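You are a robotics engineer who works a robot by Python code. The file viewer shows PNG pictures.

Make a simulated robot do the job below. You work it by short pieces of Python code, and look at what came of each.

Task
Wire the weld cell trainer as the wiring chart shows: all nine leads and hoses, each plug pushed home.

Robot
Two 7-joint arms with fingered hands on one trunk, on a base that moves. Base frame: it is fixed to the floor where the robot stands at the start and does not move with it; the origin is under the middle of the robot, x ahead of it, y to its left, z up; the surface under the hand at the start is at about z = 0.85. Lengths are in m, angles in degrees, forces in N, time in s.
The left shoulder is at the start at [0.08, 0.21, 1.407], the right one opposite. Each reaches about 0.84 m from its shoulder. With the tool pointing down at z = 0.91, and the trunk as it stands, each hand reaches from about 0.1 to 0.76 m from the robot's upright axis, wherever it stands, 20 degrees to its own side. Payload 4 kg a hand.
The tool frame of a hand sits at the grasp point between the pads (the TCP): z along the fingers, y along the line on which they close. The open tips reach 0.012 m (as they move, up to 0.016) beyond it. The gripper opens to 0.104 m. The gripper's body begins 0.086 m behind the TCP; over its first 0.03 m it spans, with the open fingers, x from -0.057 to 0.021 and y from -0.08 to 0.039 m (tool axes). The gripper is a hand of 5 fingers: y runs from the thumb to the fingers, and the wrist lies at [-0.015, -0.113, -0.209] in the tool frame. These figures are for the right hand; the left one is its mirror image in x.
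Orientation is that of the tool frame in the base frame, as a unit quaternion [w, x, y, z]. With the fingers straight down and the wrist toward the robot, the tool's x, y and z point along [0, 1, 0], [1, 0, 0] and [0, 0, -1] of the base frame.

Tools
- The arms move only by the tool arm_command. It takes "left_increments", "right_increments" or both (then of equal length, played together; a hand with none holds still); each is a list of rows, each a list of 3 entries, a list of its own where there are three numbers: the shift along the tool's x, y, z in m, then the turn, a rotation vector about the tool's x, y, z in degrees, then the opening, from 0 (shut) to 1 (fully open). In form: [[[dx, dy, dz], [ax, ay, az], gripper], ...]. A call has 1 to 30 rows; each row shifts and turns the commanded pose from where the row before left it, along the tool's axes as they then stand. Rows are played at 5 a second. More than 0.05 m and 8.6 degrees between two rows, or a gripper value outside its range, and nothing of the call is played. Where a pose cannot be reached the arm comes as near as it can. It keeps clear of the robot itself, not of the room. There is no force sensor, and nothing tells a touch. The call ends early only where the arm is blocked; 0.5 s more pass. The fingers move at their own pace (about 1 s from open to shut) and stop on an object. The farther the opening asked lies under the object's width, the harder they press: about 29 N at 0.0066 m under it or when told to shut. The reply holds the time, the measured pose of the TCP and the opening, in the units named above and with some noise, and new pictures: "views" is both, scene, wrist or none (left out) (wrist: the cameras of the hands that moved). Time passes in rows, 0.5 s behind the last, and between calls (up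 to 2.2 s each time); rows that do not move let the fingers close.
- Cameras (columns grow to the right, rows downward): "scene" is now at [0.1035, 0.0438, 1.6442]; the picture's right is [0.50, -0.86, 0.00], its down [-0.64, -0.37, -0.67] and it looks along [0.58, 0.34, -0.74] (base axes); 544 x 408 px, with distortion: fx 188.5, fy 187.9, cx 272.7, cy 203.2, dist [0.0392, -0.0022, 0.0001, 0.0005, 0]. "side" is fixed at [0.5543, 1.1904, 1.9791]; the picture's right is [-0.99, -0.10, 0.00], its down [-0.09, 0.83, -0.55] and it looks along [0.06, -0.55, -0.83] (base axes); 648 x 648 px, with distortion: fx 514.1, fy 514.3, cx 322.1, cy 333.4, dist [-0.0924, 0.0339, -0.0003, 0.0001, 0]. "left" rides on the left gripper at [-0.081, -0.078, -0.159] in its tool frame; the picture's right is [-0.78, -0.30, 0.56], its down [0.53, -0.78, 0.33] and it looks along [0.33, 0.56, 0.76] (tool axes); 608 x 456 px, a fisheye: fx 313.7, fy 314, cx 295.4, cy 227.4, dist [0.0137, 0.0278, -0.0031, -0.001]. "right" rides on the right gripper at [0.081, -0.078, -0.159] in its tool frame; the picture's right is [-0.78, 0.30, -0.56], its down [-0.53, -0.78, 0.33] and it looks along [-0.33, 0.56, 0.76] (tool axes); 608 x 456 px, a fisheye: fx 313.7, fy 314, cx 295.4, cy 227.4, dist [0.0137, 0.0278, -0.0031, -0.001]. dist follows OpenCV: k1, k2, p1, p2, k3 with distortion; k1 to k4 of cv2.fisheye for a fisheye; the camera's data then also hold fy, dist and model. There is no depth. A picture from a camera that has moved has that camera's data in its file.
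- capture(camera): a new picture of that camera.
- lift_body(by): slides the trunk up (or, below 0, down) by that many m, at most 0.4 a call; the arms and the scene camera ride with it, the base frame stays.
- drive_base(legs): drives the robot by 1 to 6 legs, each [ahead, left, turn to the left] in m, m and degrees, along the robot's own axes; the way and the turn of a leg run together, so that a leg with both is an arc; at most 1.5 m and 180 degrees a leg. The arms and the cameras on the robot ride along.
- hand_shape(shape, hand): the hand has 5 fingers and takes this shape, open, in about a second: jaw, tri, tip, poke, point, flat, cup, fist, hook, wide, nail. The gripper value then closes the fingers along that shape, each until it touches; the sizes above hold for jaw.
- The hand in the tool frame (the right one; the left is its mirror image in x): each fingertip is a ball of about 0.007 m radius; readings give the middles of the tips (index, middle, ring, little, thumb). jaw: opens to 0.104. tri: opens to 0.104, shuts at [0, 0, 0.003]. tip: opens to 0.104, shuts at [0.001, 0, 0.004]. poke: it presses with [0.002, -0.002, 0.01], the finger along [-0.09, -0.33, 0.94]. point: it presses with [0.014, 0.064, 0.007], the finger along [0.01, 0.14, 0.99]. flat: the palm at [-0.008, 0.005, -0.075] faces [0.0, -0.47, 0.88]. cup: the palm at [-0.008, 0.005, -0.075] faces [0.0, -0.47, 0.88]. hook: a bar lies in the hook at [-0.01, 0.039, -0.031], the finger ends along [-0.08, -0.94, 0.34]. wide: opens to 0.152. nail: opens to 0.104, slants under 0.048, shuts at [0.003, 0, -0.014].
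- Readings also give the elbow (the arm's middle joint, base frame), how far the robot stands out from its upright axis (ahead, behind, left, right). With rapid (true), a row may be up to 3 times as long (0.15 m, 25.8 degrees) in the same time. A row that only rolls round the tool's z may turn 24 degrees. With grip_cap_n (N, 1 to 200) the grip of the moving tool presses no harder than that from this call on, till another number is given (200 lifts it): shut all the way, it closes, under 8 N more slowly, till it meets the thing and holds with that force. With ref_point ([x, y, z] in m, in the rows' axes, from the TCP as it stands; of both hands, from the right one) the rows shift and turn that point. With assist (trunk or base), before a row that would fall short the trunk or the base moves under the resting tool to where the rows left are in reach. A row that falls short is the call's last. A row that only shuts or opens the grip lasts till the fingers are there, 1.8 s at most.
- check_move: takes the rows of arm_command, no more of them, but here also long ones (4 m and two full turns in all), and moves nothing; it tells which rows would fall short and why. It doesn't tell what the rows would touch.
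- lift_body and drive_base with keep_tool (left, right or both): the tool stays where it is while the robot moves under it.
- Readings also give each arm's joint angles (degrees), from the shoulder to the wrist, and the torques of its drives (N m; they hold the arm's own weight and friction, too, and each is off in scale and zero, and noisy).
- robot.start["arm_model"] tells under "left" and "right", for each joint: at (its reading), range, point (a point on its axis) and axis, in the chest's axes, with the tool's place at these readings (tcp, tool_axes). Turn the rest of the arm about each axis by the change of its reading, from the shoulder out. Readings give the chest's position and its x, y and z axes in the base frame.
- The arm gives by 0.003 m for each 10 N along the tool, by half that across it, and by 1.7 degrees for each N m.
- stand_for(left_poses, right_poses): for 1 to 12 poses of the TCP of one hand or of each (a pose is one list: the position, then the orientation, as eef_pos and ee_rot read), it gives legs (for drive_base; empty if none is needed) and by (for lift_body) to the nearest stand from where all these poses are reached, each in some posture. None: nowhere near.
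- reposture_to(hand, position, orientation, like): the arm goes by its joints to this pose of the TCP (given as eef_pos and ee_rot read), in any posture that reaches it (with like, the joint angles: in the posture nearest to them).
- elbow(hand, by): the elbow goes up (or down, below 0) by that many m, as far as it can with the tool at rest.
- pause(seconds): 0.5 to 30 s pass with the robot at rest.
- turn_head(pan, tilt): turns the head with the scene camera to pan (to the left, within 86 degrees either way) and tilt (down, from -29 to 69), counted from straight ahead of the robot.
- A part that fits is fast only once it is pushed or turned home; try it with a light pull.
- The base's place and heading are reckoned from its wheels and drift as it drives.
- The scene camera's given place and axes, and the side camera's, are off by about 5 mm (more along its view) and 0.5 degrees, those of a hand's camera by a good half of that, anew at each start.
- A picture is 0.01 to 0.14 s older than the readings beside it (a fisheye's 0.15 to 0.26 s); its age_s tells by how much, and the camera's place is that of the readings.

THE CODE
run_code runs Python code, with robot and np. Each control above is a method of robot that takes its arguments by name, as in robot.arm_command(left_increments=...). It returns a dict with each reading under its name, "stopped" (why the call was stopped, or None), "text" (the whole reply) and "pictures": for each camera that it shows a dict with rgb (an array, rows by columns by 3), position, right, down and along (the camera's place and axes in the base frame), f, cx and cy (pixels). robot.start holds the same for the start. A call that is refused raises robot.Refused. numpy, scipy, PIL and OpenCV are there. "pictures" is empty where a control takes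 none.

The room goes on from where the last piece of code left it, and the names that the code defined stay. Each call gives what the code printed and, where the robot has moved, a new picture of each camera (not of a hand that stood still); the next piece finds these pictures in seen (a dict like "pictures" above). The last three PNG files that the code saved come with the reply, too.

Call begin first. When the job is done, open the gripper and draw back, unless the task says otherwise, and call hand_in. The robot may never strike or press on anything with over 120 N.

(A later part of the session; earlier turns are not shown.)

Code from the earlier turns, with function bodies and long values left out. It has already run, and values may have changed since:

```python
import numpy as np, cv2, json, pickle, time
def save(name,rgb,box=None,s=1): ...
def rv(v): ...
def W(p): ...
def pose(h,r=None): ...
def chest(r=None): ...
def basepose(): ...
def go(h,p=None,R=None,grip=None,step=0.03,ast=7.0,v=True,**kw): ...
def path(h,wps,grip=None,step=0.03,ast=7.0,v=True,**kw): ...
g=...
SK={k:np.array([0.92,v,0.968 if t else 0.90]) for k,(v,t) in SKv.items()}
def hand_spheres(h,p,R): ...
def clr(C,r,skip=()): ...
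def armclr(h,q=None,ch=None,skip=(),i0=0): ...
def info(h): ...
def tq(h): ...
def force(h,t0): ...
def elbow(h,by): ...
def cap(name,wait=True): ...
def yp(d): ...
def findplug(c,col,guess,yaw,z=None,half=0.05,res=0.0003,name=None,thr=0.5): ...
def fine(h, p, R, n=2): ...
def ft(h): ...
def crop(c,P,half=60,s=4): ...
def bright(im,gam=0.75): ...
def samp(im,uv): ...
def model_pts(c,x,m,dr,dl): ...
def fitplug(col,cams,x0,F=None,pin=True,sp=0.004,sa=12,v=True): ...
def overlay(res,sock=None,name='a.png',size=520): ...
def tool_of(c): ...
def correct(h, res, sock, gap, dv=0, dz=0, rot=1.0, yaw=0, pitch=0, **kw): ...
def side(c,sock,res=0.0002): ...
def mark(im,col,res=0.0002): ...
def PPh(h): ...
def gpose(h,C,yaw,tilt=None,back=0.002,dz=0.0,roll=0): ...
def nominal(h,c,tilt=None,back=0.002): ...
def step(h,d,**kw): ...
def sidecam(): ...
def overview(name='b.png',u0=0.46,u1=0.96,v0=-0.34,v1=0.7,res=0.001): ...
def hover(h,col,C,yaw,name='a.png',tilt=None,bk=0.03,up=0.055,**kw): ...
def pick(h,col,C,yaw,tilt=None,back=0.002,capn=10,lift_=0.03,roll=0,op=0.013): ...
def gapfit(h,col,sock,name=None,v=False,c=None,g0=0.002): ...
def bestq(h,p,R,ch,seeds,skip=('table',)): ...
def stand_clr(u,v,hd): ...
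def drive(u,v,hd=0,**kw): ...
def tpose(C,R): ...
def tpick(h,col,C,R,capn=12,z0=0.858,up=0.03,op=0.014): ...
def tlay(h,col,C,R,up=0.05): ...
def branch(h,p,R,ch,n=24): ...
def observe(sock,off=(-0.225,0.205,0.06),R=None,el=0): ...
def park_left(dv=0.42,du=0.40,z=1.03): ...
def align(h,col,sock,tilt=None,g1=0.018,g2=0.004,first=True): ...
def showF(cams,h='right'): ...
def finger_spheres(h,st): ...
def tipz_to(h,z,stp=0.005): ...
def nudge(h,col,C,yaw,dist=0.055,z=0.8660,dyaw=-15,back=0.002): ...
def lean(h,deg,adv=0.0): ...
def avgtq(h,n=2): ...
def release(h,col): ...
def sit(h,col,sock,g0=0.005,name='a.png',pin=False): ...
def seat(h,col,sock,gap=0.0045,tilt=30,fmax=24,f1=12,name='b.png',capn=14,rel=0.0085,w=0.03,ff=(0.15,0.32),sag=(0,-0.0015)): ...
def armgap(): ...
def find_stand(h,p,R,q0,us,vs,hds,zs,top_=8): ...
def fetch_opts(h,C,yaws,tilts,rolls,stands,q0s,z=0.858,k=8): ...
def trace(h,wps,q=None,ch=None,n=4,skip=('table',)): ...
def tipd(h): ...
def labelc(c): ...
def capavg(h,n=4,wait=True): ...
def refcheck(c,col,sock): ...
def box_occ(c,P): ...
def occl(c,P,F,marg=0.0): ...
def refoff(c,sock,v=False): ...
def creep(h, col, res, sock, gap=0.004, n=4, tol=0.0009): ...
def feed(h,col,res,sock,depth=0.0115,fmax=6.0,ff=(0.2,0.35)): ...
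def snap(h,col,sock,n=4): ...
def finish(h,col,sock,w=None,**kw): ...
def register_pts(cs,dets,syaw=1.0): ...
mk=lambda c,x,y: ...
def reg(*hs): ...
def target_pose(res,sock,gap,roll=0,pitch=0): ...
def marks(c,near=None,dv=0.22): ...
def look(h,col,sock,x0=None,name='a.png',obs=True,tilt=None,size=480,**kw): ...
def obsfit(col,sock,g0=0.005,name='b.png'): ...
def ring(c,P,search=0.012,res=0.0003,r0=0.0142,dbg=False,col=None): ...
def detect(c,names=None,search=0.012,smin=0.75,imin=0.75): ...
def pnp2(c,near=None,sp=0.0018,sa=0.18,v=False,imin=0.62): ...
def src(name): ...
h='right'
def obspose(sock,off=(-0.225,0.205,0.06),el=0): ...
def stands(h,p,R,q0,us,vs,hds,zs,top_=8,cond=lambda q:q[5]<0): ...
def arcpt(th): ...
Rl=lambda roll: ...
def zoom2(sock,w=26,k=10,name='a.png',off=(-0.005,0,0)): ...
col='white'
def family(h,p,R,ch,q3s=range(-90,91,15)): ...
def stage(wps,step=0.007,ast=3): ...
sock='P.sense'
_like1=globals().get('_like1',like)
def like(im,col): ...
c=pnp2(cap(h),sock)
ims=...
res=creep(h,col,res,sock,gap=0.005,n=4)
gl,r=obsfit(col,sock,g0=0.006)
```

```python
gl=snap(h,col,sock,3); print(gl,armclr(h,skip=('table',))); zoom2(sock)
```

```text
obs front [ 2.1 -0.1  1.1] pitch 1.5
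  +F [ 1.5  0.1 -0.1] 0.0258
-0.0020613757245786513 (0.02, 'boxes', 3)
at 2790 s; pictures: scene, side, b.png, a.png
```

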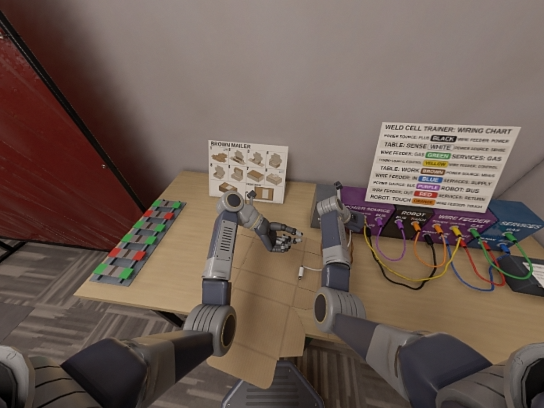

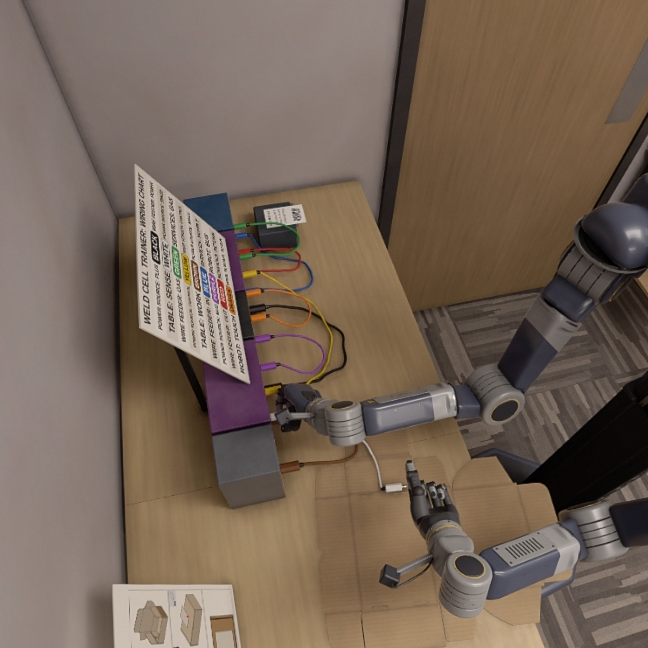

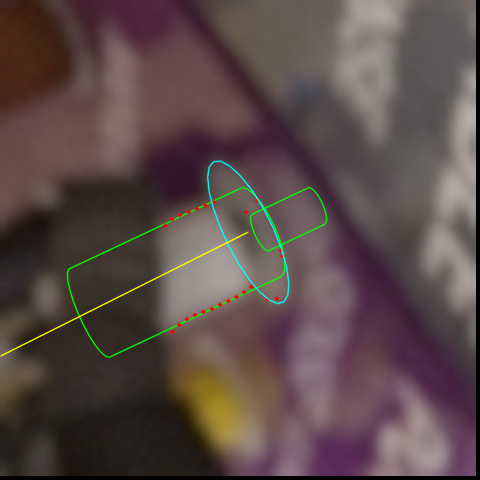

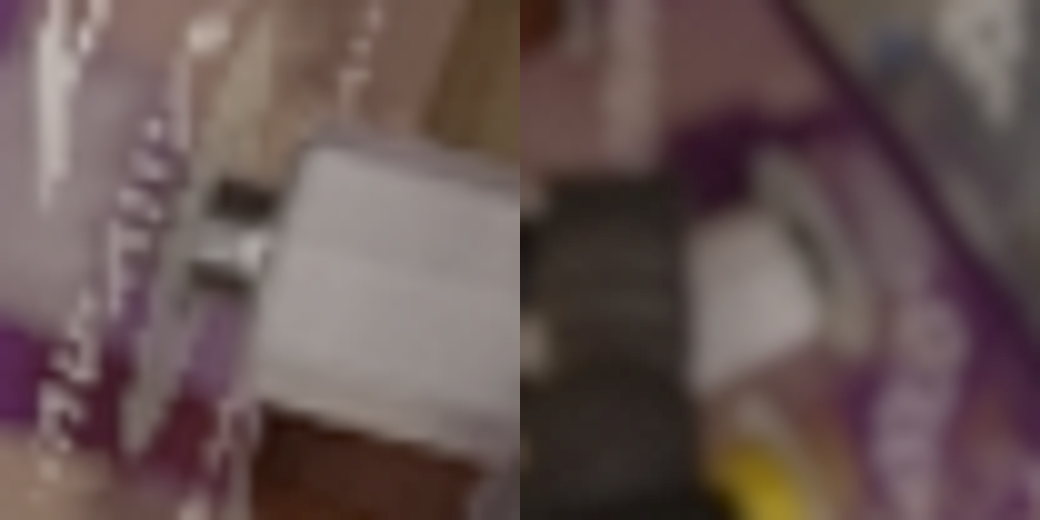

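```python
t0=tq(h); p0=pose(h)[0]; Fm=0; ims=[]
for i in range(3):
    step(h,[0.0017,0.0001,0.0002],check=False,tol=0.025); F=force(h,t0); print(F.round(1),((pose(h)[0]-p0)*1000).round(1),tipd(h))
    c=pnp2(cap(h),sock); ims.append(bright(crop(c,SK[sock]-[0.005,0,0],26,7)[0]))
    if F[0]<Fm-1.2: break
    Fm=max(Fm,F[0])
save('a.png',np.hstack(ims))
```

```text
[0.3 0.2 1.3] [ 1.1  0.4 -0.6] 0.0259
[ 1.6 -0.9  0.7] [ 1.5  0.3 -0.8] 0.0251
[ 2.5 -0.4  1.1] [ 2.5 -0.2  0.7] 0.0255
at 2793 s; pictures: scene, side, a.png
```

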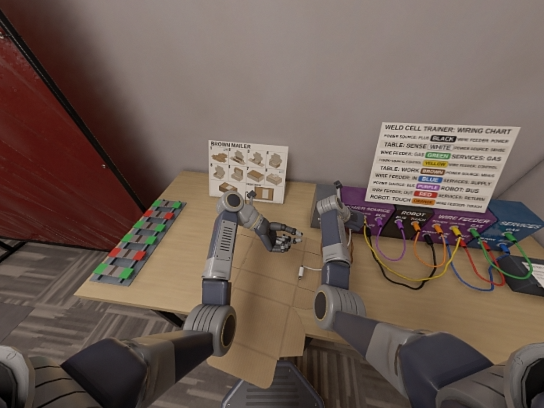

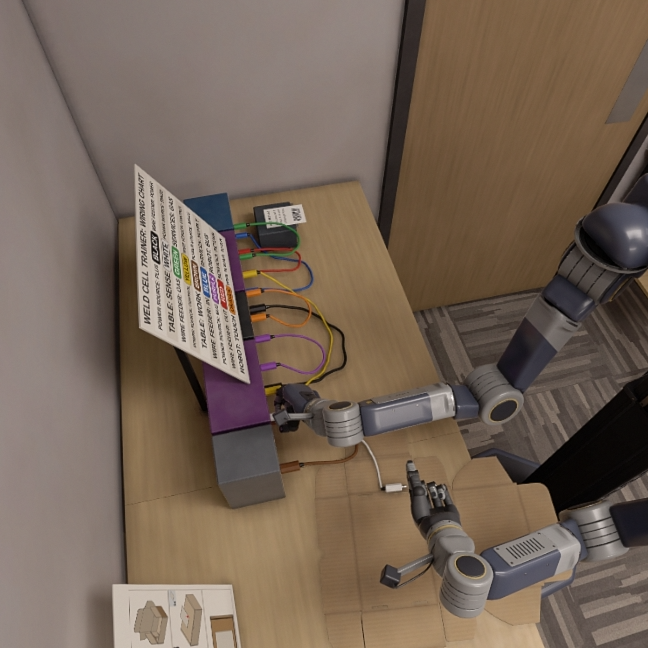

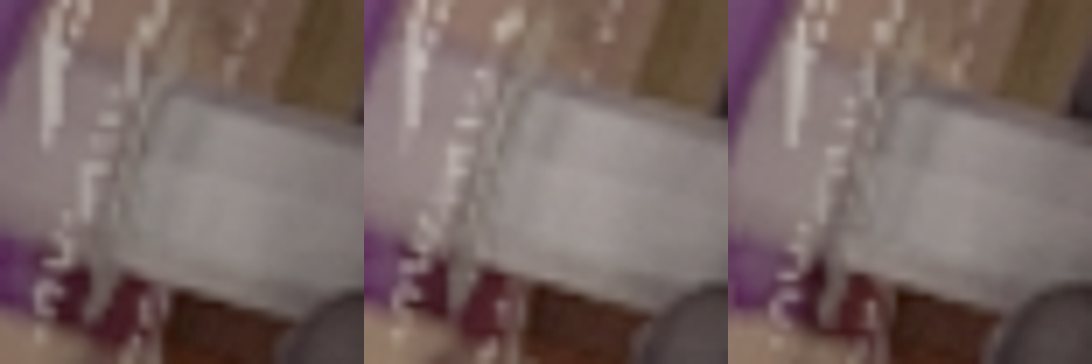

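```python
step(h,[-0.003,0,-0.0005],check=False,tol=0.025)
release(h,col); go(h,*gpose(h,SK[sock]+[-0.068,0,0.028],0,30,0),step=0.015,v=False)
r=sit(h,col,sock,g0=0.0005); print(gapfit(h,col,sock,g0=0.0005)[0]); print(src('gapfit')[1]); zoom2(sock,w=40,k=6,name='b.png',off=(-0.02,0,0))
```

```text
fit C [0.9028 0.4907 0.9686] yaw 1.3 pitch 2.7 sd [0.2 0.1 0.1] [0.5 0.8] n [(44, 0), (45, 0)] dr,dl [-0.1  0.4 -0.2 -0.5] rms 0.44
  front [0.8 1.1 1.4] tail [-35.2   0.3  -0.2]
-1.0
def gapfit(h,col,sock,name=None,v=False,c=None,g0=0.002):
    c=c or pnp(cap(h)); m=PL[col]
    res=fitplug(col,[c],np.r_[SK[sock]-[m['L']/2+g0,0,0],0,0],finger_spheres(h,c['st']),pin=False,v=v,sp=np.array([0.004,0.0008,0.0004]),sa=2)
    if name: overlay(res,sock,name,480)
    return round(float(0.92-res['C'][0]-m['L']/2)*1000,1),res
at 2803 s; pictures: scene, right, side, a.png, b.png
```

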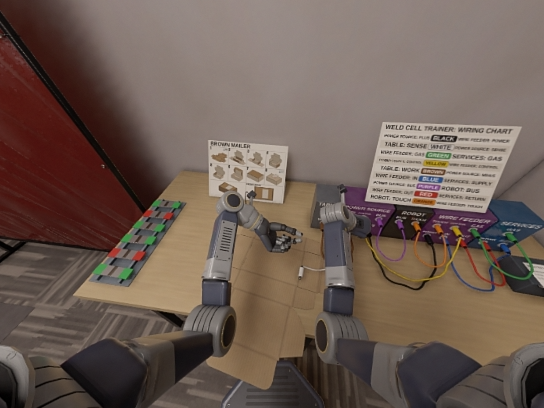

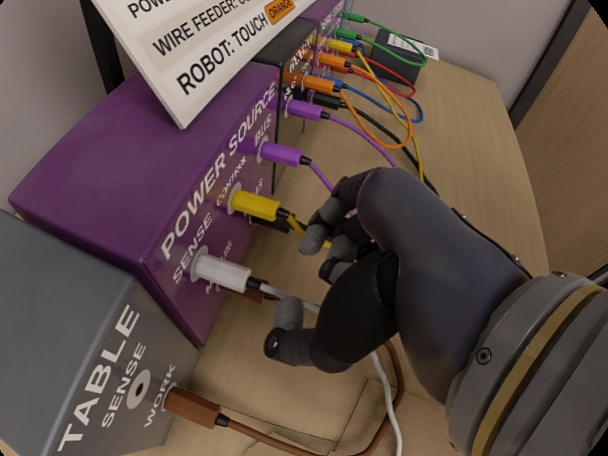

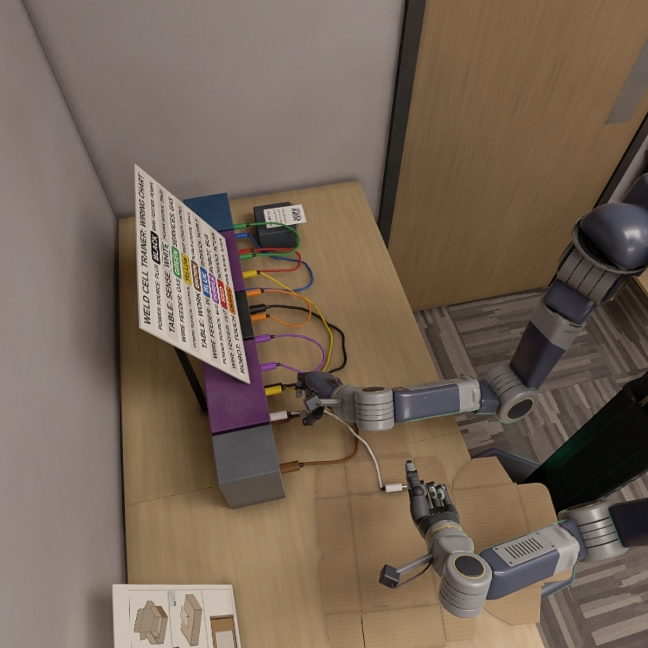

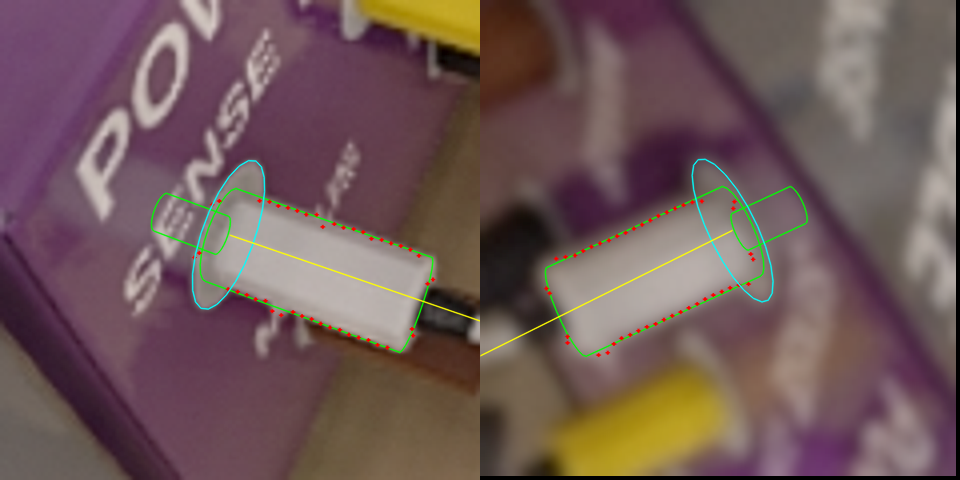

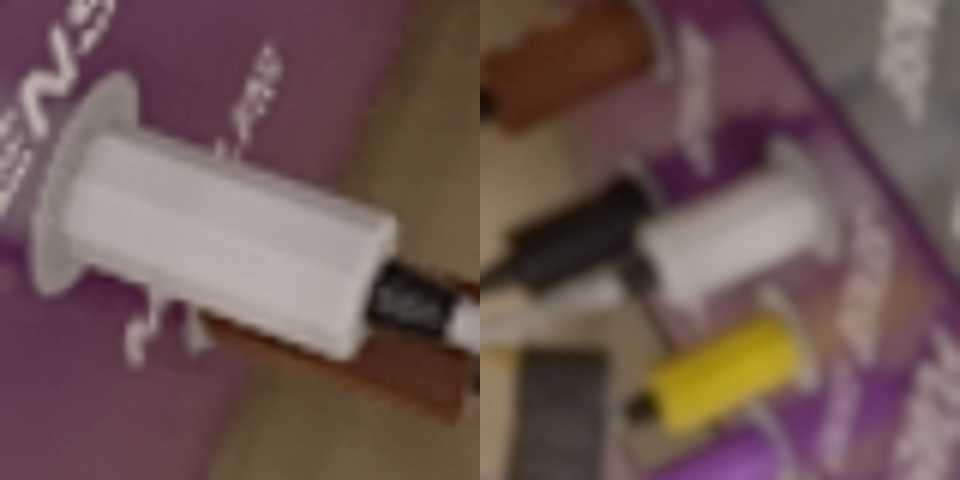

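```python
for n in ['park_left','overview','findplug','hover','pick','stands','trace','nudge']:
    try: src(n)
    except Exception as e: print(n,e)
info()
```

```text
Traceback (most recent call last):
  File "code318", line 4, in <module>
    info()
    ~~~~^^
TypeError: info() missing 1 required positional argument: 'h'
at 2803 s; pictures: none, as the robot has not moved
```

```python
for n in ['park_left','overview','findplug','hover','pick','stands','trace','nudge']:
    try: print(src(n))
    except Exception as e: print(n,e)
info('right'); info('left')
```

```text
('lib19.py', "def park_left(dv=0.42,du=0.40,z=1.03):\n    b=basepose(); Q=rv([0,0,b[2]]); p=np.array([b[0],b[1],0])+Q@np.array([du,dv,0])+[0,0,z]; R=Q@RA('left',-70,10)\n    if g.cmd['left'][0][2]<1.0: go('left',g.cmd['left'][0]+[0,0.04,0.05],v=False)\n    q,e=ik('left',p,R,chest(),[15,20,43,108,16,-99,-31]); jgo('left',q,p,R,zmin=1.0)")
('lib16.py', "def overview(name='b.png',u0=0.46,u1=0.96,v0=-0.34,v1=0.7,res=0.001):\n    c=sidecam(); save(name,top(c,u0,u1,v0,v1,0.858,res)); return c")
('lib11.py', "def findplug(c,col,guess,yaw,z=None,half=0.05,res=0.0003,name=None,thr=0.5):\n    m=PL[col]; z=z or 0.8502+m['r']*0.92\n    im=ortho(c,[guess[0]+half,guess[1]+half,z],[0,-1,0],[-1,0,0],2*half,2*half,res)\n    mk=(like(im,col)>thr).astype(np.uint8); k=int(m['r']*1.35/res)|1\n    mk=cv2.morphologyEx(mk,cv2.MORPH_CLOSE,np.ones((3,3),np.uint8))\n    op=cv2.morphologyEx(mk,cv2.MORPH_OPEN,cv2.getStructuringElement(cv2.MORPH_ELLIPSE,(k,k)))\n    n,l,s,ce=cv2.connectedComponentsWithStats(op); A=m['L']*2*m['r']/res**2\n    cand=[i for i in range(1,n) if 0.5*A<s[i,4]<1.9*A]\n    vis=im.copy(); out=None\n    if cand:\n        i=min(cand,key=lambda i:np.hypot(*(ce[i]-half/res)))\n        ys,xs=np.nonzero(l==i);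 X=np.stack([guess[0]+half-ys*res,guess[1]+half-xs*res],-1); C=X.mean(0)\n        d=np.linalg.eigh(np.cov(X.T))[1][:,1]\n        if d@dvec(yaw)[:2]<0: d=-d\n        for it in range(3):\n            nn=np.array([-d[1],d[0]]); a=(X-C)@d; b=(X-C)@nn; ts=np.arange(-0.28,0.29,0.04)*m['L']\n            mid=[(b[np.abs(a-t)<0.0007].max()+b[np.abs(a-t)<0.0007].min())/2 for t in ts]\n            k1,k0=np.polyfit(ts,mid,1); C=C+k0*nn; d=unit(d+k1*nn)\n        out=(np.array([C[0],C[1],z]),float(np.degrees(np.arctan2(d[1],d[0]))))\n        print(col,'at',out[0],'yaw',round(out[1],1),'len',round(np.ptp(a)*1000,1),'wid',round(np.ptp(b)*1000,1))\n        px=lambda q:(int(round((guess[1]+half-q[1])/res)),int(round((guess[0]+half-q[0])/res)))\n        cv2.polylines(vis,[np.array([px(C+d*x*m['L']/2+nn*y*m['r']) for x,y in [(1,1),(1,-1),(-1,-1),(-1,1)]])],True,(255,255,255),1)\n        cv2.circle(vis,px(C+d*(m['L']/2+m['Lp'])),3,(255,255,0),1)\n    else: print('no plug found',[round(a/A,2) for a in s[1:,4]])\n    if name: save(name,np.hstack([vis,np.repeat((np.clip(like(im,col),0,1)*255).astype(np.uint8)[...,None],3,2)]))\n    return out")
('lib16.py', "def hover(h,col,C,yaw,name='a.png',tilt=None,bk=0.03,up=0.055,**kw):\n    C=np.array([C[0],C[1],0.858]); go(h,*gpose(h,C,yaw,tilt,bk,up),grip=(2*PL[col]['r']+0.013)/0.104)\n    c=cap(h); d=detect(c); c=pnp(c,d,v=True); g.off=np.zeros(3)\n    if len(d)>=3: g.off=c['position']-recam(c,h)['position']\n    fp=findplug(c,col,C,yaw,name=name,**kw)\n    return fp")
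('lib16.py', "def pick(h,col,C,yaw,tilt=None,back=0.002,capn=10,lift_=0.03,roll=0,op=0.013):\n    m=PL[col]; C=np.array(C,float); C[:2]-=0.6*np.clip(g.off[:2],-.003,.003); zt=max(0.8565,C[2]-0.001); C[2]=zt\n    go(h,grip=(2*m['r']+op)/0.104,v=False)\n    fine(h,*gpose(h,C,yaw,tilt,back,0.024,roll))\n    go(h,*gpose(h,C,yaw,tilt,back,0.011,roll),v=False,step=0.005); go(h,*gpose(h,C,yaw,tilt,back,0.008,roll),v=False); t0=tq(h)\n    for dz in [0.0055,0.004,0.0025,0.001,0.0,-0.001]:\n        go(h,*gpose(h,C,yaw,tilt,back,dz,roll),v=False,check=False); F=force(h,t0)\n        if F[2]<-2.2 or (dz<=0 and m['r']>0.01): break\n    print('dz',dz,'tips z',tips(h)[[0,4],2],'F',F.round(1))\n    go(h,grip=0.0,grip_cap_n=capn,v=False); upd(robot.pause(seconds=0.5)); print('held',ft(h)); g.inhand=None\n    if lift_:\n        go(h,g.cmd[h][0]+[0,0,lift_],step=0.008); print('lifted',ft(h))")
None
None
('lib23.py', "def nudge(h,col,C,yaw,dist=0.055,z=0.8660,dyaw=-15,back=0.002):\n    go(h,grip=(2*PL[col]['r']+0.013)/0.104,v=False)\n    fine(h,*gpose(h,C,yaw,22,back,0.025)); tipz_to(h,z)\n    n=dvec(yaw-90 if h=='right' else yaw+90); go(h,g.cmd[h][0]+n*dist,step=0.006,v=False); step(h,n*0.003+[0,0,0.02],step=0.005)\n    return hover(h,col,np.array(C)+n*(dist-0.018),yaw+dyaw)")
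right p [0.8555 0.489  0.9835] err [-0.8  0.   0.9] [-0.1  0.1 -0. ] w 0.0292 q [-22.  30.  28.  77. -53. -78. 102.] elb [0.45 0.59 1.07] clr (0.109, 'boxes', 12)
left p [0.6933 0.6996 1.0825] err [-1.7  0.9  0.6] [0.3 0.2 0.1] w 0.0087 q [ -26.   35.   22.   76.   45. -110.  109.] elb [0.42 0.88 1.08] clr (0.165, 'card', 23)
at 2803 s; pictures: none, as the robot has not moved
```

```python
g.seated['P.sense']='white'
import inspect
park_left(dv=0.40,du=0.38,z=1.06)
c=overview('b.png',v0=0.3,v1=0.95,res=0.0006)
fp=findplug(c,'white',[0.685,0.66],170,z=0.8615,name='a.png')
```

```text
way: clearance (0.135, 'card', 23) to other arm 0.074 lowest 1.059
left p [0.5383 1.1681 1.0622] err [2.2 0.5 2.2] [ 0.1  0.1 -0. ] w 0.0087 q [  30.   16.   21.  118.   21. -104.  -18.] elb [0.33 0.97 1.05] clr (0.129, 'card', 23)
white at [0.687  0.6657 0.8615] yaw 173.0 len 39.9 wid 19.8
at 2808 s; pictures: scene, left, side, b.png, a.png
```

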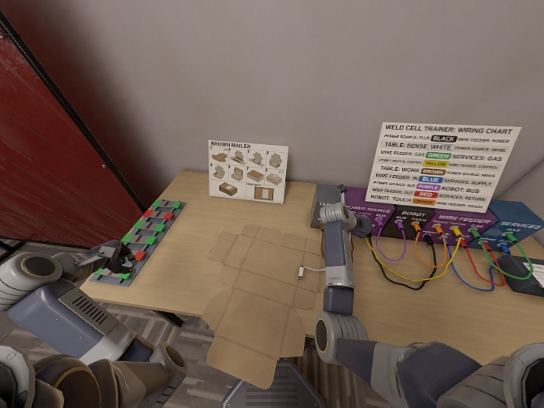

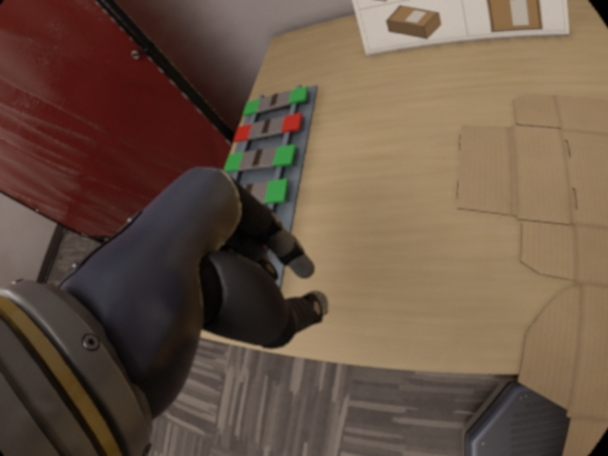

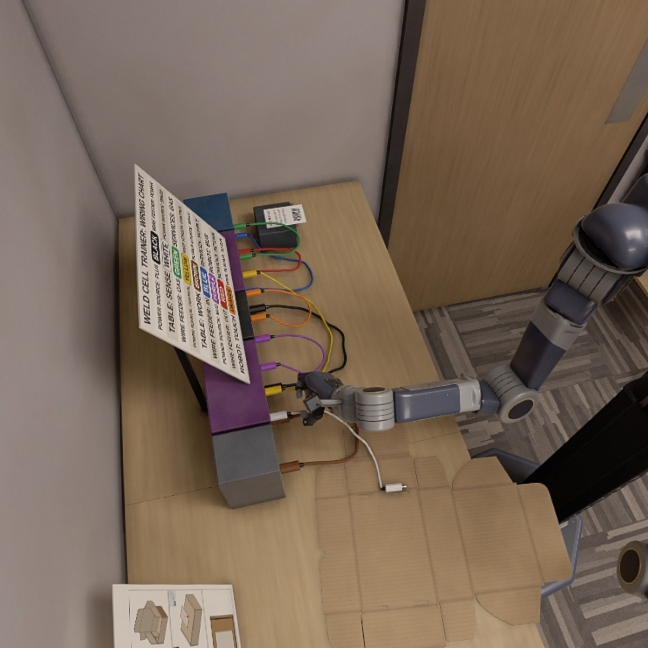

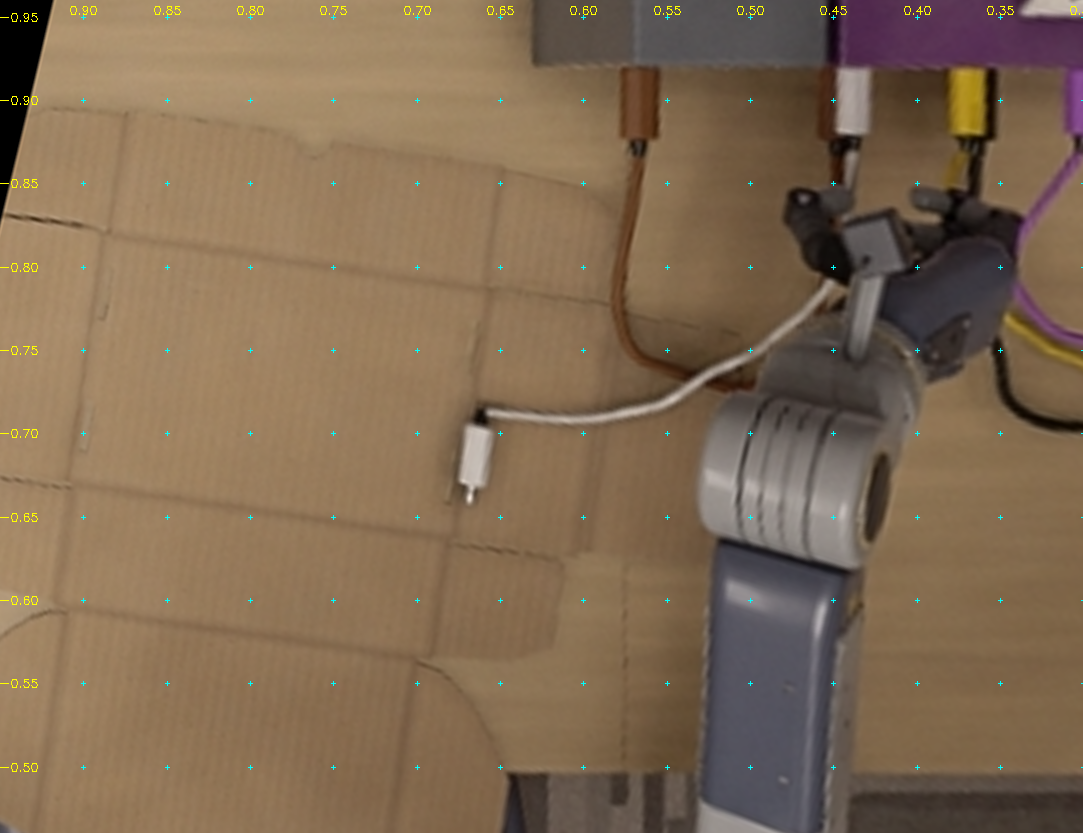

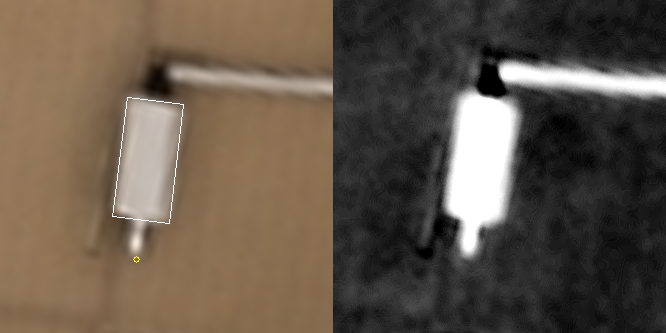

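```python
h='right'; col='white'; sock='T.sense'; C,yaw=fp; S=SK[sock]
print(S, basepose(), chest())
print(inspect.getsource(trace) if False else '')
wps=[gpose(h,[0.80,0.52,1.02],0,29,0),gpose(h,[0.72,0.60,1.02],60,29,0),gpose(h,[0.69,0.65,1.0],120,29,0),gpose(h,C,yaw,29,0.03,0.055),gpose(h,C,yaw,29,0.005,0),gpose(h,C,yaw,29,0.005,0.1),gpose(h,[0.72,0.64,0.98],90,29,0),gpose(h,S+[-0.10,0,0.01],0,29,0),gpose(h,S+[-0.02,0,0],0,29,0)]
print(trace(h,wps))
```

```text
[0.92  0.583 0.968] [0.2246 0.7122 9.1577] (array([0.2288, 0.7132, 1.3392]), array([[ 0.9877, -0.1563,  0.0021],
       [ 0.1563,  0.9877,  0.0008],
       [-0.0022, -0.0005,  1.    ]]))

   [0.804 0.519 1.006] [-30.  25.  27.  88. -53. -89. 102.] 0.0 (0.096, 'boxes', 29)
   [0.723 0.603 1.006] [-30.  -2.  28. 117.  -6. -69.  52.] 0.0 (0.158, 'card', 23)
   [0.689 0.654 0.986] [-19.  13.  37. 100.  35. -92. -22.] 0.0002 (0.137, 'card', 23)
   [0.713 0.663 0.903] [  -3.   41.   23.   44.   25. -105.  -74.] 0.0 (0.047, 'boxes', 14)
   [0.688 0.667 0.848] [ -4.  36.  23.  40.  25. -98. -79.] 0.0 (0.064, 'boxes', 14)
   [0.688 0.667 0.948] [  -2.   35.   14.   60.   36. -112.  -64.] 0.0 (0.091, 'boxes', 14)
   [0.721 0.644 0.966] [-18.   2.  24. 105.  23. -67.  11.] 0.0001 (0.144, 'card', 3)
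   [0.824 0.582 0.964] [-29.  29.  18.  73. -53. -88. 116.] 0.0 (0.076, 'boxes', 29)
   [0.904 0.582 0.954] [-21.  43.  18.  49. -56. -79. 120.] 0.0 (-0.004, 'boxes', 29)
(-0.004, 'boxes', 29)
at 2808 s; pictures: none, as the robot has not moved
```

```python
def mkch(u,v,hd,z): return (np.array([u+0.004,v+0.001,z]),rv([0,0,hd]))
for st in [(0.225,0.80,8,1.34),(0.225,0.79,12,1.34)]:
    print(st); print(trace(h,wps,ch=mkch(*st)))
print(src('reg')); print(src('observe')); print(src('zoom2'))
```

```text
(0.225, 0.8, 8, 1.34)
   [0.804 0.519 1.006] [-21.  22.  31.  92. -47. -81.  91.] 0.0002 (0.096, 'boxes', 29)
   [0.723 0.603 1.006] [-17.  -2.  34. 116.  10. -69.  32.] 0.0 (0.127, 'card', 23)
   [0.689 0.654 0.986] [  -6.   17.   39.   95.   36. -103.  -34.] 0.0001 (0.131, 'card', 23)
   [0.713 0.663 0.903] [   8.   42.   21.   41.   22. -110.  -83.] 0.0002 (0.048, 'boxes', 14)
   [0.688 0.667 0.848] [   8.   37.   21.   37.   22. -103.  -87.] 0.0 (0.064, 'boxes', 14)
   [0.688 0.667 0.948] [  25.   36.  -18.   58.   53. -112.  -65.] 0.0001 (0.091, 'boxes', 14)
   [0.721 0.644 0.966] [ 29.   4.  -6. 103.  33. -74.  -5.] 0.0 (0.122, 'card', 23)
   [0.824 0.582 0.964] [  6.  23. -17.  80. -37. -89. 114.] 0.0001 (0.076, 'boxes', 29)
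   [0.904 0.582 0.954] [  5.  38. -16.  57. -34. -81. 119.] 0.0 (-0.004, 'boxes', 29)
(-0.004, 'boxes', 29)
(0.225, 0.79, 12, 1.34)
   [0.804 0.519 1.006] [-19.  20.  32.  95. -47. -82.  91.] 0.0002 (0.096, 'boxes', 29)
   [0.723 0.603 1.006] [-17.  -6.  37. 119.  11. -69.  34.] 0.0 (0.132, 'card', 23)
   [0.689 0.654 0.986] [  -7.   15.   45.   98.   36. -104.  -35.] 0.0001 (0.129, 'card', 23)
   [0.713 0.663 0.903] [  13.   38.   16.   46.   27. -111.  -80.] 0.0001 (0.048, 'boxes', 14)
   [0.688 0.667 0.848] [  13.   34.   16.   43.   27. -104.  -85.] 0.0 (0.064, 'boxes', 14)
   [0.688 0.667 0.948] [  32.   34.  -22.   62.   56. -112.  -63.] 0.0001 (0.091, 'boxes', 14)
   [0.721 0.644 0.966] [ 38.   1. -11. 105.  33. -74.  -5.] 0.0 (0.122, 'card', 23)
   [0.824 0.582 0.964] [ 16.  22. -26.  83. -35. -91. 116.] 0.0001 (0.076, 'boxes', 29)
   [0.904 0.582 0.954] [ 13.  36. -24.  61. -31. -84. 120.] 0.0 (-0.004, 'boxes', 29)
(-0.004, 'boxes', 29)
('lib35.py', "def reg(*hs):\n    hs=hs or ('right',)\n    cs=[cap(x) for x in hs]\n    n=sum(len(detect(c,search=0.025)) for c in cs)\n    if n<2: raise RuntimeError('reg: only %d rings'%n)\n    register(cs,search=0.025); register([recam(c,c['h']) for c in cs]); print('base',basepose()); return True")
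('lib19.py', "def observe(sock,off=(-0.225,0.205,0.06),R=None,el=0):\n    R=ROBS if R is None else R; Q=rv([el,0,0]); S=SK[sock]-[0.03,0,0]\n    p=S+Q@(np.array(off)+[0.03,0,0]); R=Q@R\n    q,e=ik('left',p,R,chest(),[-45,22,50,62,51,-90,85],marg=5)\n    if e>1e-3: raise RuntimeError('observer pose not reached')\n    if np.linalg.norm(g.cmd['left'][0]-p)<0.15 and np.degrees(Rot.from_matrix(g.cmd['left'][1]@R.T).magnitude())<25: go('left',p,R)\n    else: jgo('left',q,p,R,zmin=max(0.99,p[2]),grip=0.1)")
None
at 2808 s; pictures: none, as the robot has not moved
```

```python
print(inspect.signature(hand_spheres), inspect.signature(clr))
for k in ['T.work','T.sense','P.sense','P.minus']: print(k,SK[k])
for tl in (29,22):
  for bk,up in ((0.03,0.055),(0.005,0)):
    p,R=gpose(h,C,yaw,tl,bk,up)
    print(tl,up,'wrist',(p+R@[-0.015,-0.113,-0.209]).round(3),'cam',(p+R@[0.081,-0.078,-0.159]).round(3))
try:
    print(src('hand_spheres')); print(src('clr'))
except Exception as e: print(e)
```

```text
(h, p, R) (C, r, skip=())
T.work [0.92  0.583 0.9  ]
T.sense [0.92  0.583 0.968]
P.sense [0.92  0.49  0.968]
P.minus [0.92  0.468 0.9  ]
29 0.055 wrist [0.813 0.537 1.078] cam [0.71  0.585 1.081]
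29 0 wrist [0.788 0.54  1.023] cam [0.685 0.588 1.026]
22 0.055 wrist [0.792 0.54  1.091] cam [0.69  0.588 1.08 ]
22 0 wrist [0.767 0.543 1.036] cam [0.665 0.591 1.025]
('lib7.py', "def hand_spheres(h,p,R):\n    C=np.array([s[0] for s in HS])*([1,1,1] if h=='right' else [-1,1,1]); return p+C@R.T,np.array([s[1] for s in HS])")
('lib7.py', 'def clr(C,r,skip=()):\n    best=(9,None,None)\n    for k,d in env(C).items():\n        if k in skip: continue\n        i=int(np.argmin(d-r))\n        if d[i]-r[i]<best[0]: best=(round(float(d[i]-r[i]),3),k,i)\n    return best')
at 2808 s; pictures: none, as the robot has not moved
```

```python
go(h,g.cmd[h][0]+[-0.02,0,0.04],step=0.015)
go(h,*gpose(h,[0.77,0.44,1.04],25,22,0))
drive(0.225,0.80,8)
reg()
info(h)
```

```text
right p [0.8343 0.4882 1.0258] err [-2.  -0.8  3.2] [-0.2  0.1  0. ] w 0.0292 q [-23.  30.  28.  86. -53. -85.  97.] elb [0.44 0.6  1.07] clr (0.145, 'boxes', 12)
right p [0.7711 0.4398 1.0278] err [-1.5 -0.3  1.7] [0.1 0.3 0.4] w 0.0292 q [-15.  16.  32. 107. -28. -82.  57.] elb [0.4  0.55 1.05] clr (0.14, 'card', 23)
base [0.2268 0.8016 9.1577] (0.069, 'leg') []
register n [6] shift mm [-0.3 -3.1 -0.6] yaw -0.08 rms 0.07
register n [6] shift mm [ 0.1 -0.1 -0.2] yaw -0.01 rms 0.06
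base [0.2274 0.7993 9.0691]
right p [0.7731 0.5274 1.0278] err [-0.3 -0.6  0.5] [0.1 0.  0. ] w 0.0292 q [-15.  16.  32. 107. -28. -82.  57.] elb [0.4  0.64 1.05] clr (0.128, 'card', 23)
at 2813 s; pictures: scene, right, left, side
```

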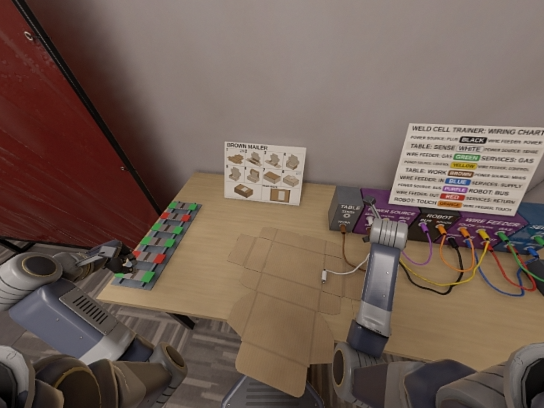

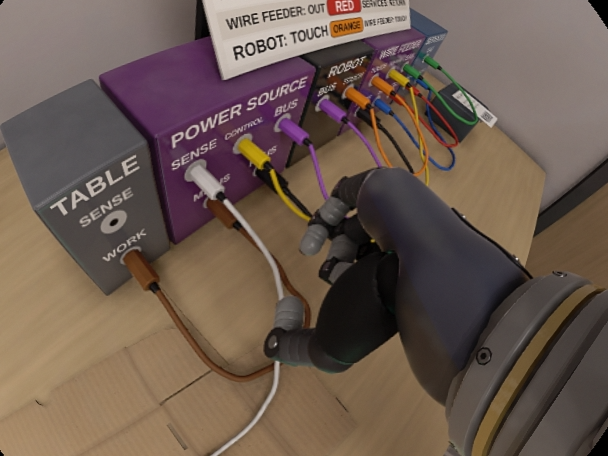

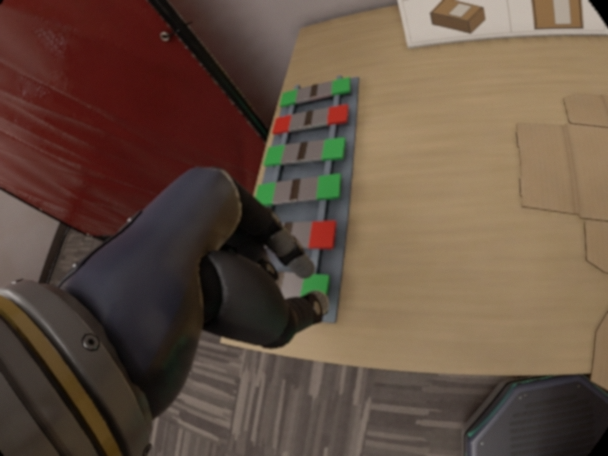

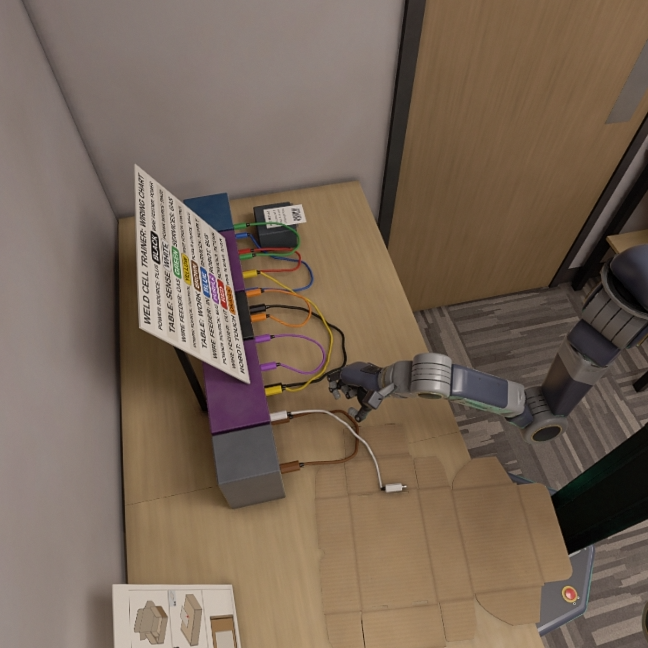

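```python
path(h,[gpose(h,[0.72,0.60,1.02],70,27,0),gpose(h,[0.69,0.65,1.0],125,29,0),gpose(h,C,yaw,29,0.02,0.10)])
fp2=hover(h,col,C,yaw,tilt=29,bk=0.025,up=0.06,z=0.8615)
print(g.off)
```

```text
right p [0.7024 0.6631 0.9476] err [-0.5 -1.6 -0.4] [-0.2  0.2 -0. ] w 0.0292 q [  18.   38.   -1.   55.   42. -116.  -70.] elb [0.5  0.58 1.09] clr (0.08, 'boxes', 14)
right p [0.7069 0.6637 0.9052] err [-1.  -0.4  0.7] [ 0.2 -0.  -0.1] w 0.0292 q [  18.   38.   -2.   46.   40. -109.  -76.] elb [0.51 0.58 1.09] clr (0.056, 'boxes', 14)
no plug found [np.float64(2.32), np.float64(0.1)]
[0. 0. 0.]
at 2820 s; pictures: scene, right, side, a.png
```

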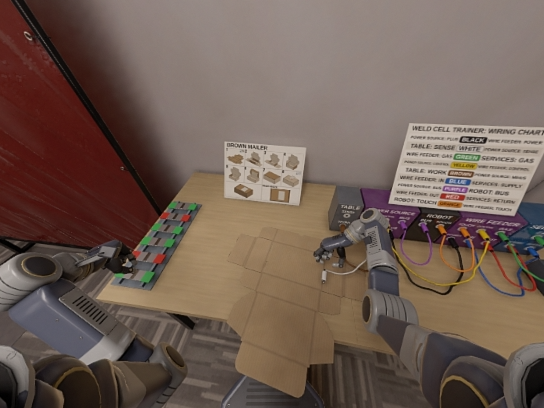

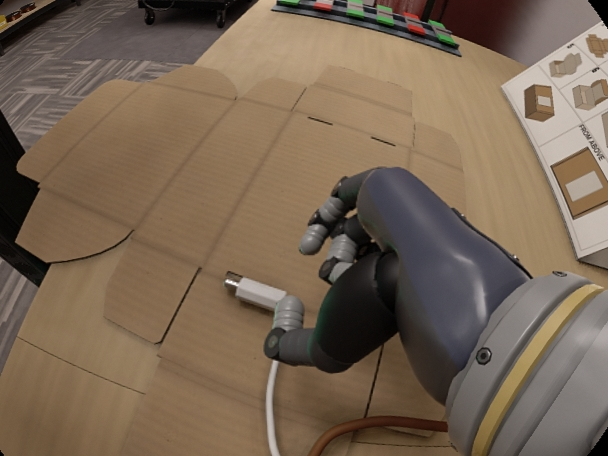

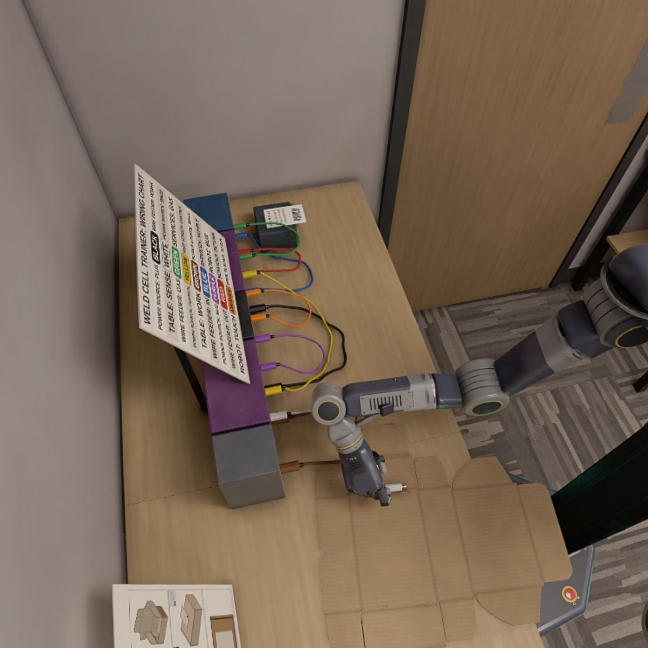

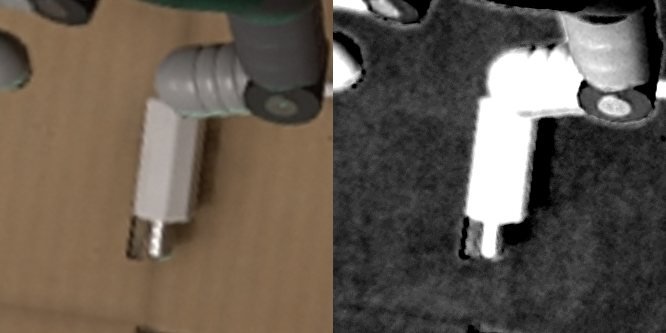

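```python
C=np.array([0.688,0.6652,0.8615]); yaw=173.5
pick(h,col,C,yaw,tilt=29,back=0.005,capn=11,lift_=0.03)
c=cap(h); save('a.png',cv2.resize(c['rgb'][190:370,200:400],None,fx=4,fy=4,interpolation=cv2.INTER_CUBIC))
```

```text
dz -0.001 tips z [0.8606 0.8609] F [-1.4 -0.7 -3.1]
held (0.0097, [0.0036, 0.0112, -0.014], [0.0029, -0.0141, -0.0146])
right p [0.6885 0.6667 0.8751] err [-0.5  0.7 -0.9] [ 0.1  0.  -0.1] w 0.009 q [  18.   34.   -2.   47.   40. -106.  -79.] elb [0.49 0.58 1.08] clr (0.064, 'boxes', 14)
lifted (0.009, [0.0032, 0.0112, -0.0125], [0.0018, -0.0144, -0.0145])
at 2831 s; pictures: scene, right, side, a.png
```

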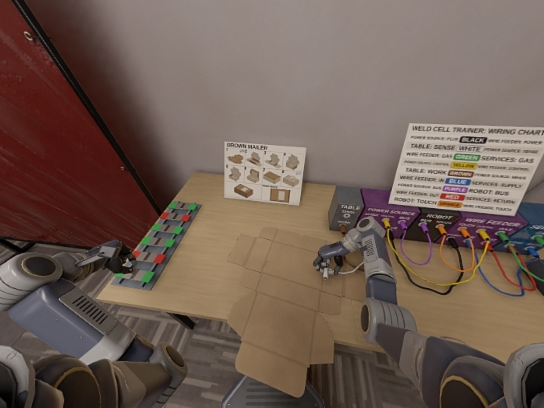

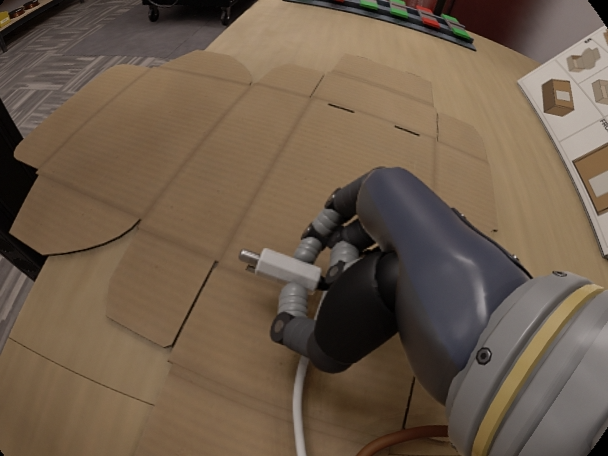

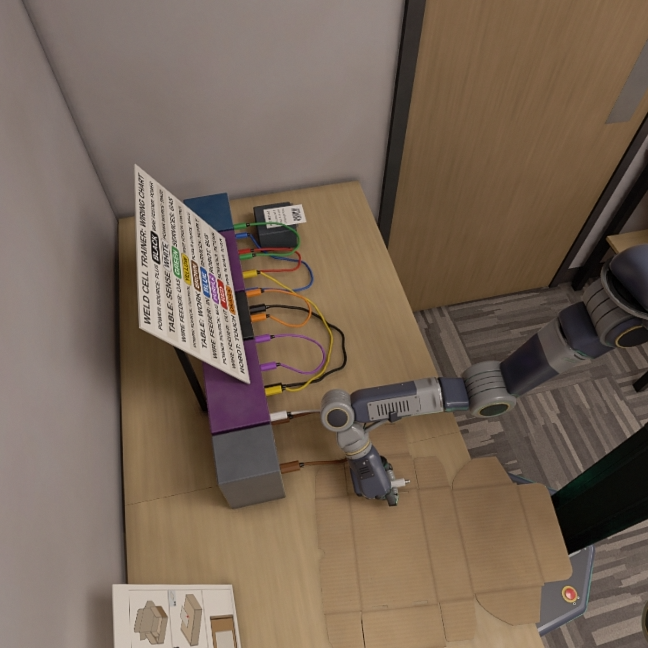

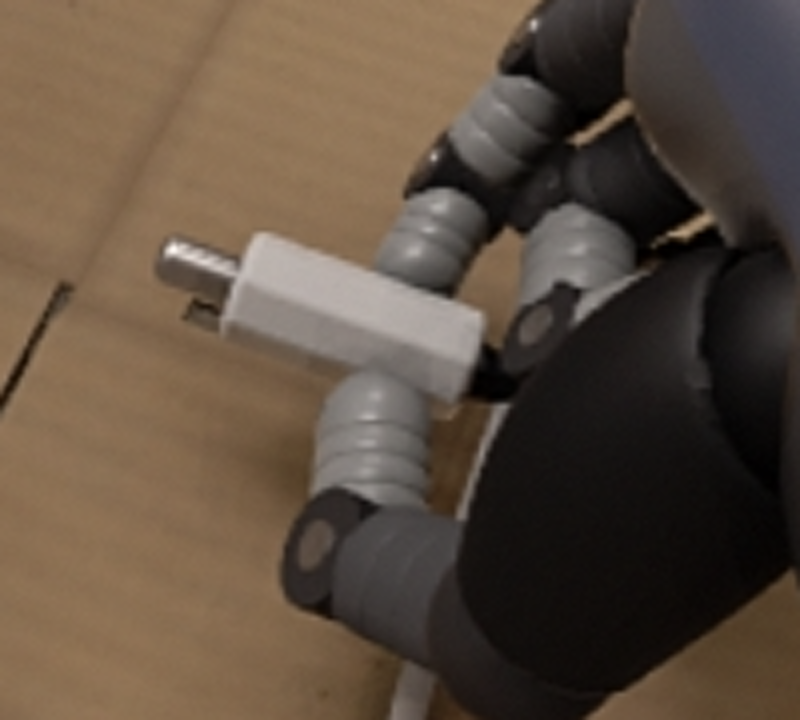

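```python
path(h,[gpose(h,[0.70,0.65,0.93],168,29,0),gpose(h,[0.72,0.635,0.965],130,29,0),gpose(h,[0.745,0.62,0.975],85,29,0)],step=0.012,ast=5)
print(ft(h))
```

```text
right p [0.7451 0.6252 0.9619] err [-1.2  1.2  0.4] [ 0.  -0.   0.3] w 0.009 q [ 14.   6.  13. 100.  32. -73.  -4.] elb [0.35 0.61 1.04] clr (0.12, 'card', 23)
(0.009, [0.0032, 0.0112, -0.0125], [0.0018, -0.0144, -0.0145])
at 2835 s; pictures: scene, right, side
```

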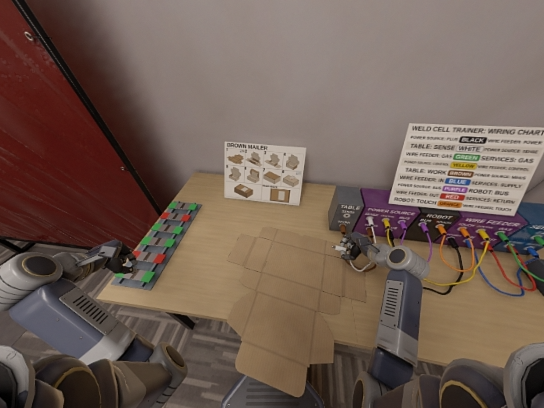

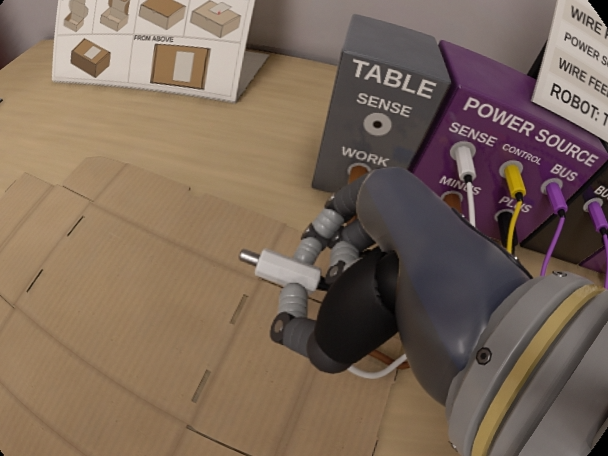

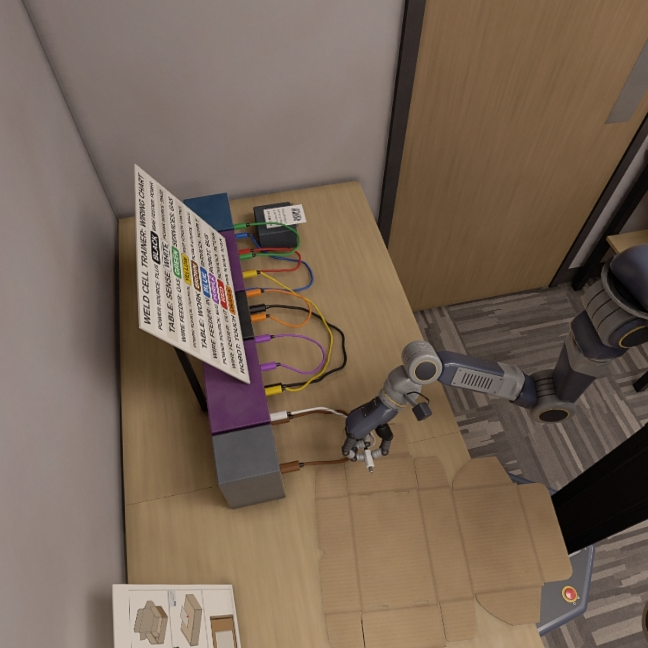

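```python
path(h,[gpose(h,[0.785,0.60,0.975],40,29,0),gpose(h,S+[-0.09,0,0.002],5,29,0),gpose(h,S+[-0.075,0,0],0,29,0)],step=0.012,ast=5)
print(ft(h))
observe(sock,off=(-0.225,0.23,0.06),el=14)
print(armgap())
```

```text
right p [0.8474 0.5822 0.9545] err [-1.7  0.2  0. ] [0.1 0.1 0.2] w 0.0091 q [ -5.  25.   1.  75. -43. -83. 111.] elb [0.45 0.63 1.06] clr (0.11, 'boxes', 12)
(0.0091, [0.0032, 0.0112, -0.0125], [0.0019, -0.0149, -0.0152])
way: clearance (0.148, 'card', 23) to other arm 0.028 lowest 1.082
left p [0.6954 0.7881 1.0819] err [ 0.4 -3.6  0. ] [-0.1  0.1  0. ] w 0.0087 q [ -27.   35.   24.   76.   44. -111.  108.] elb [0.42 0.97 1.08] clr (0.164, 'card', 23)
(0.027, (np.int64(33), np.int64(14)))
at 2844 s; pictures: scene, right, left, side
```

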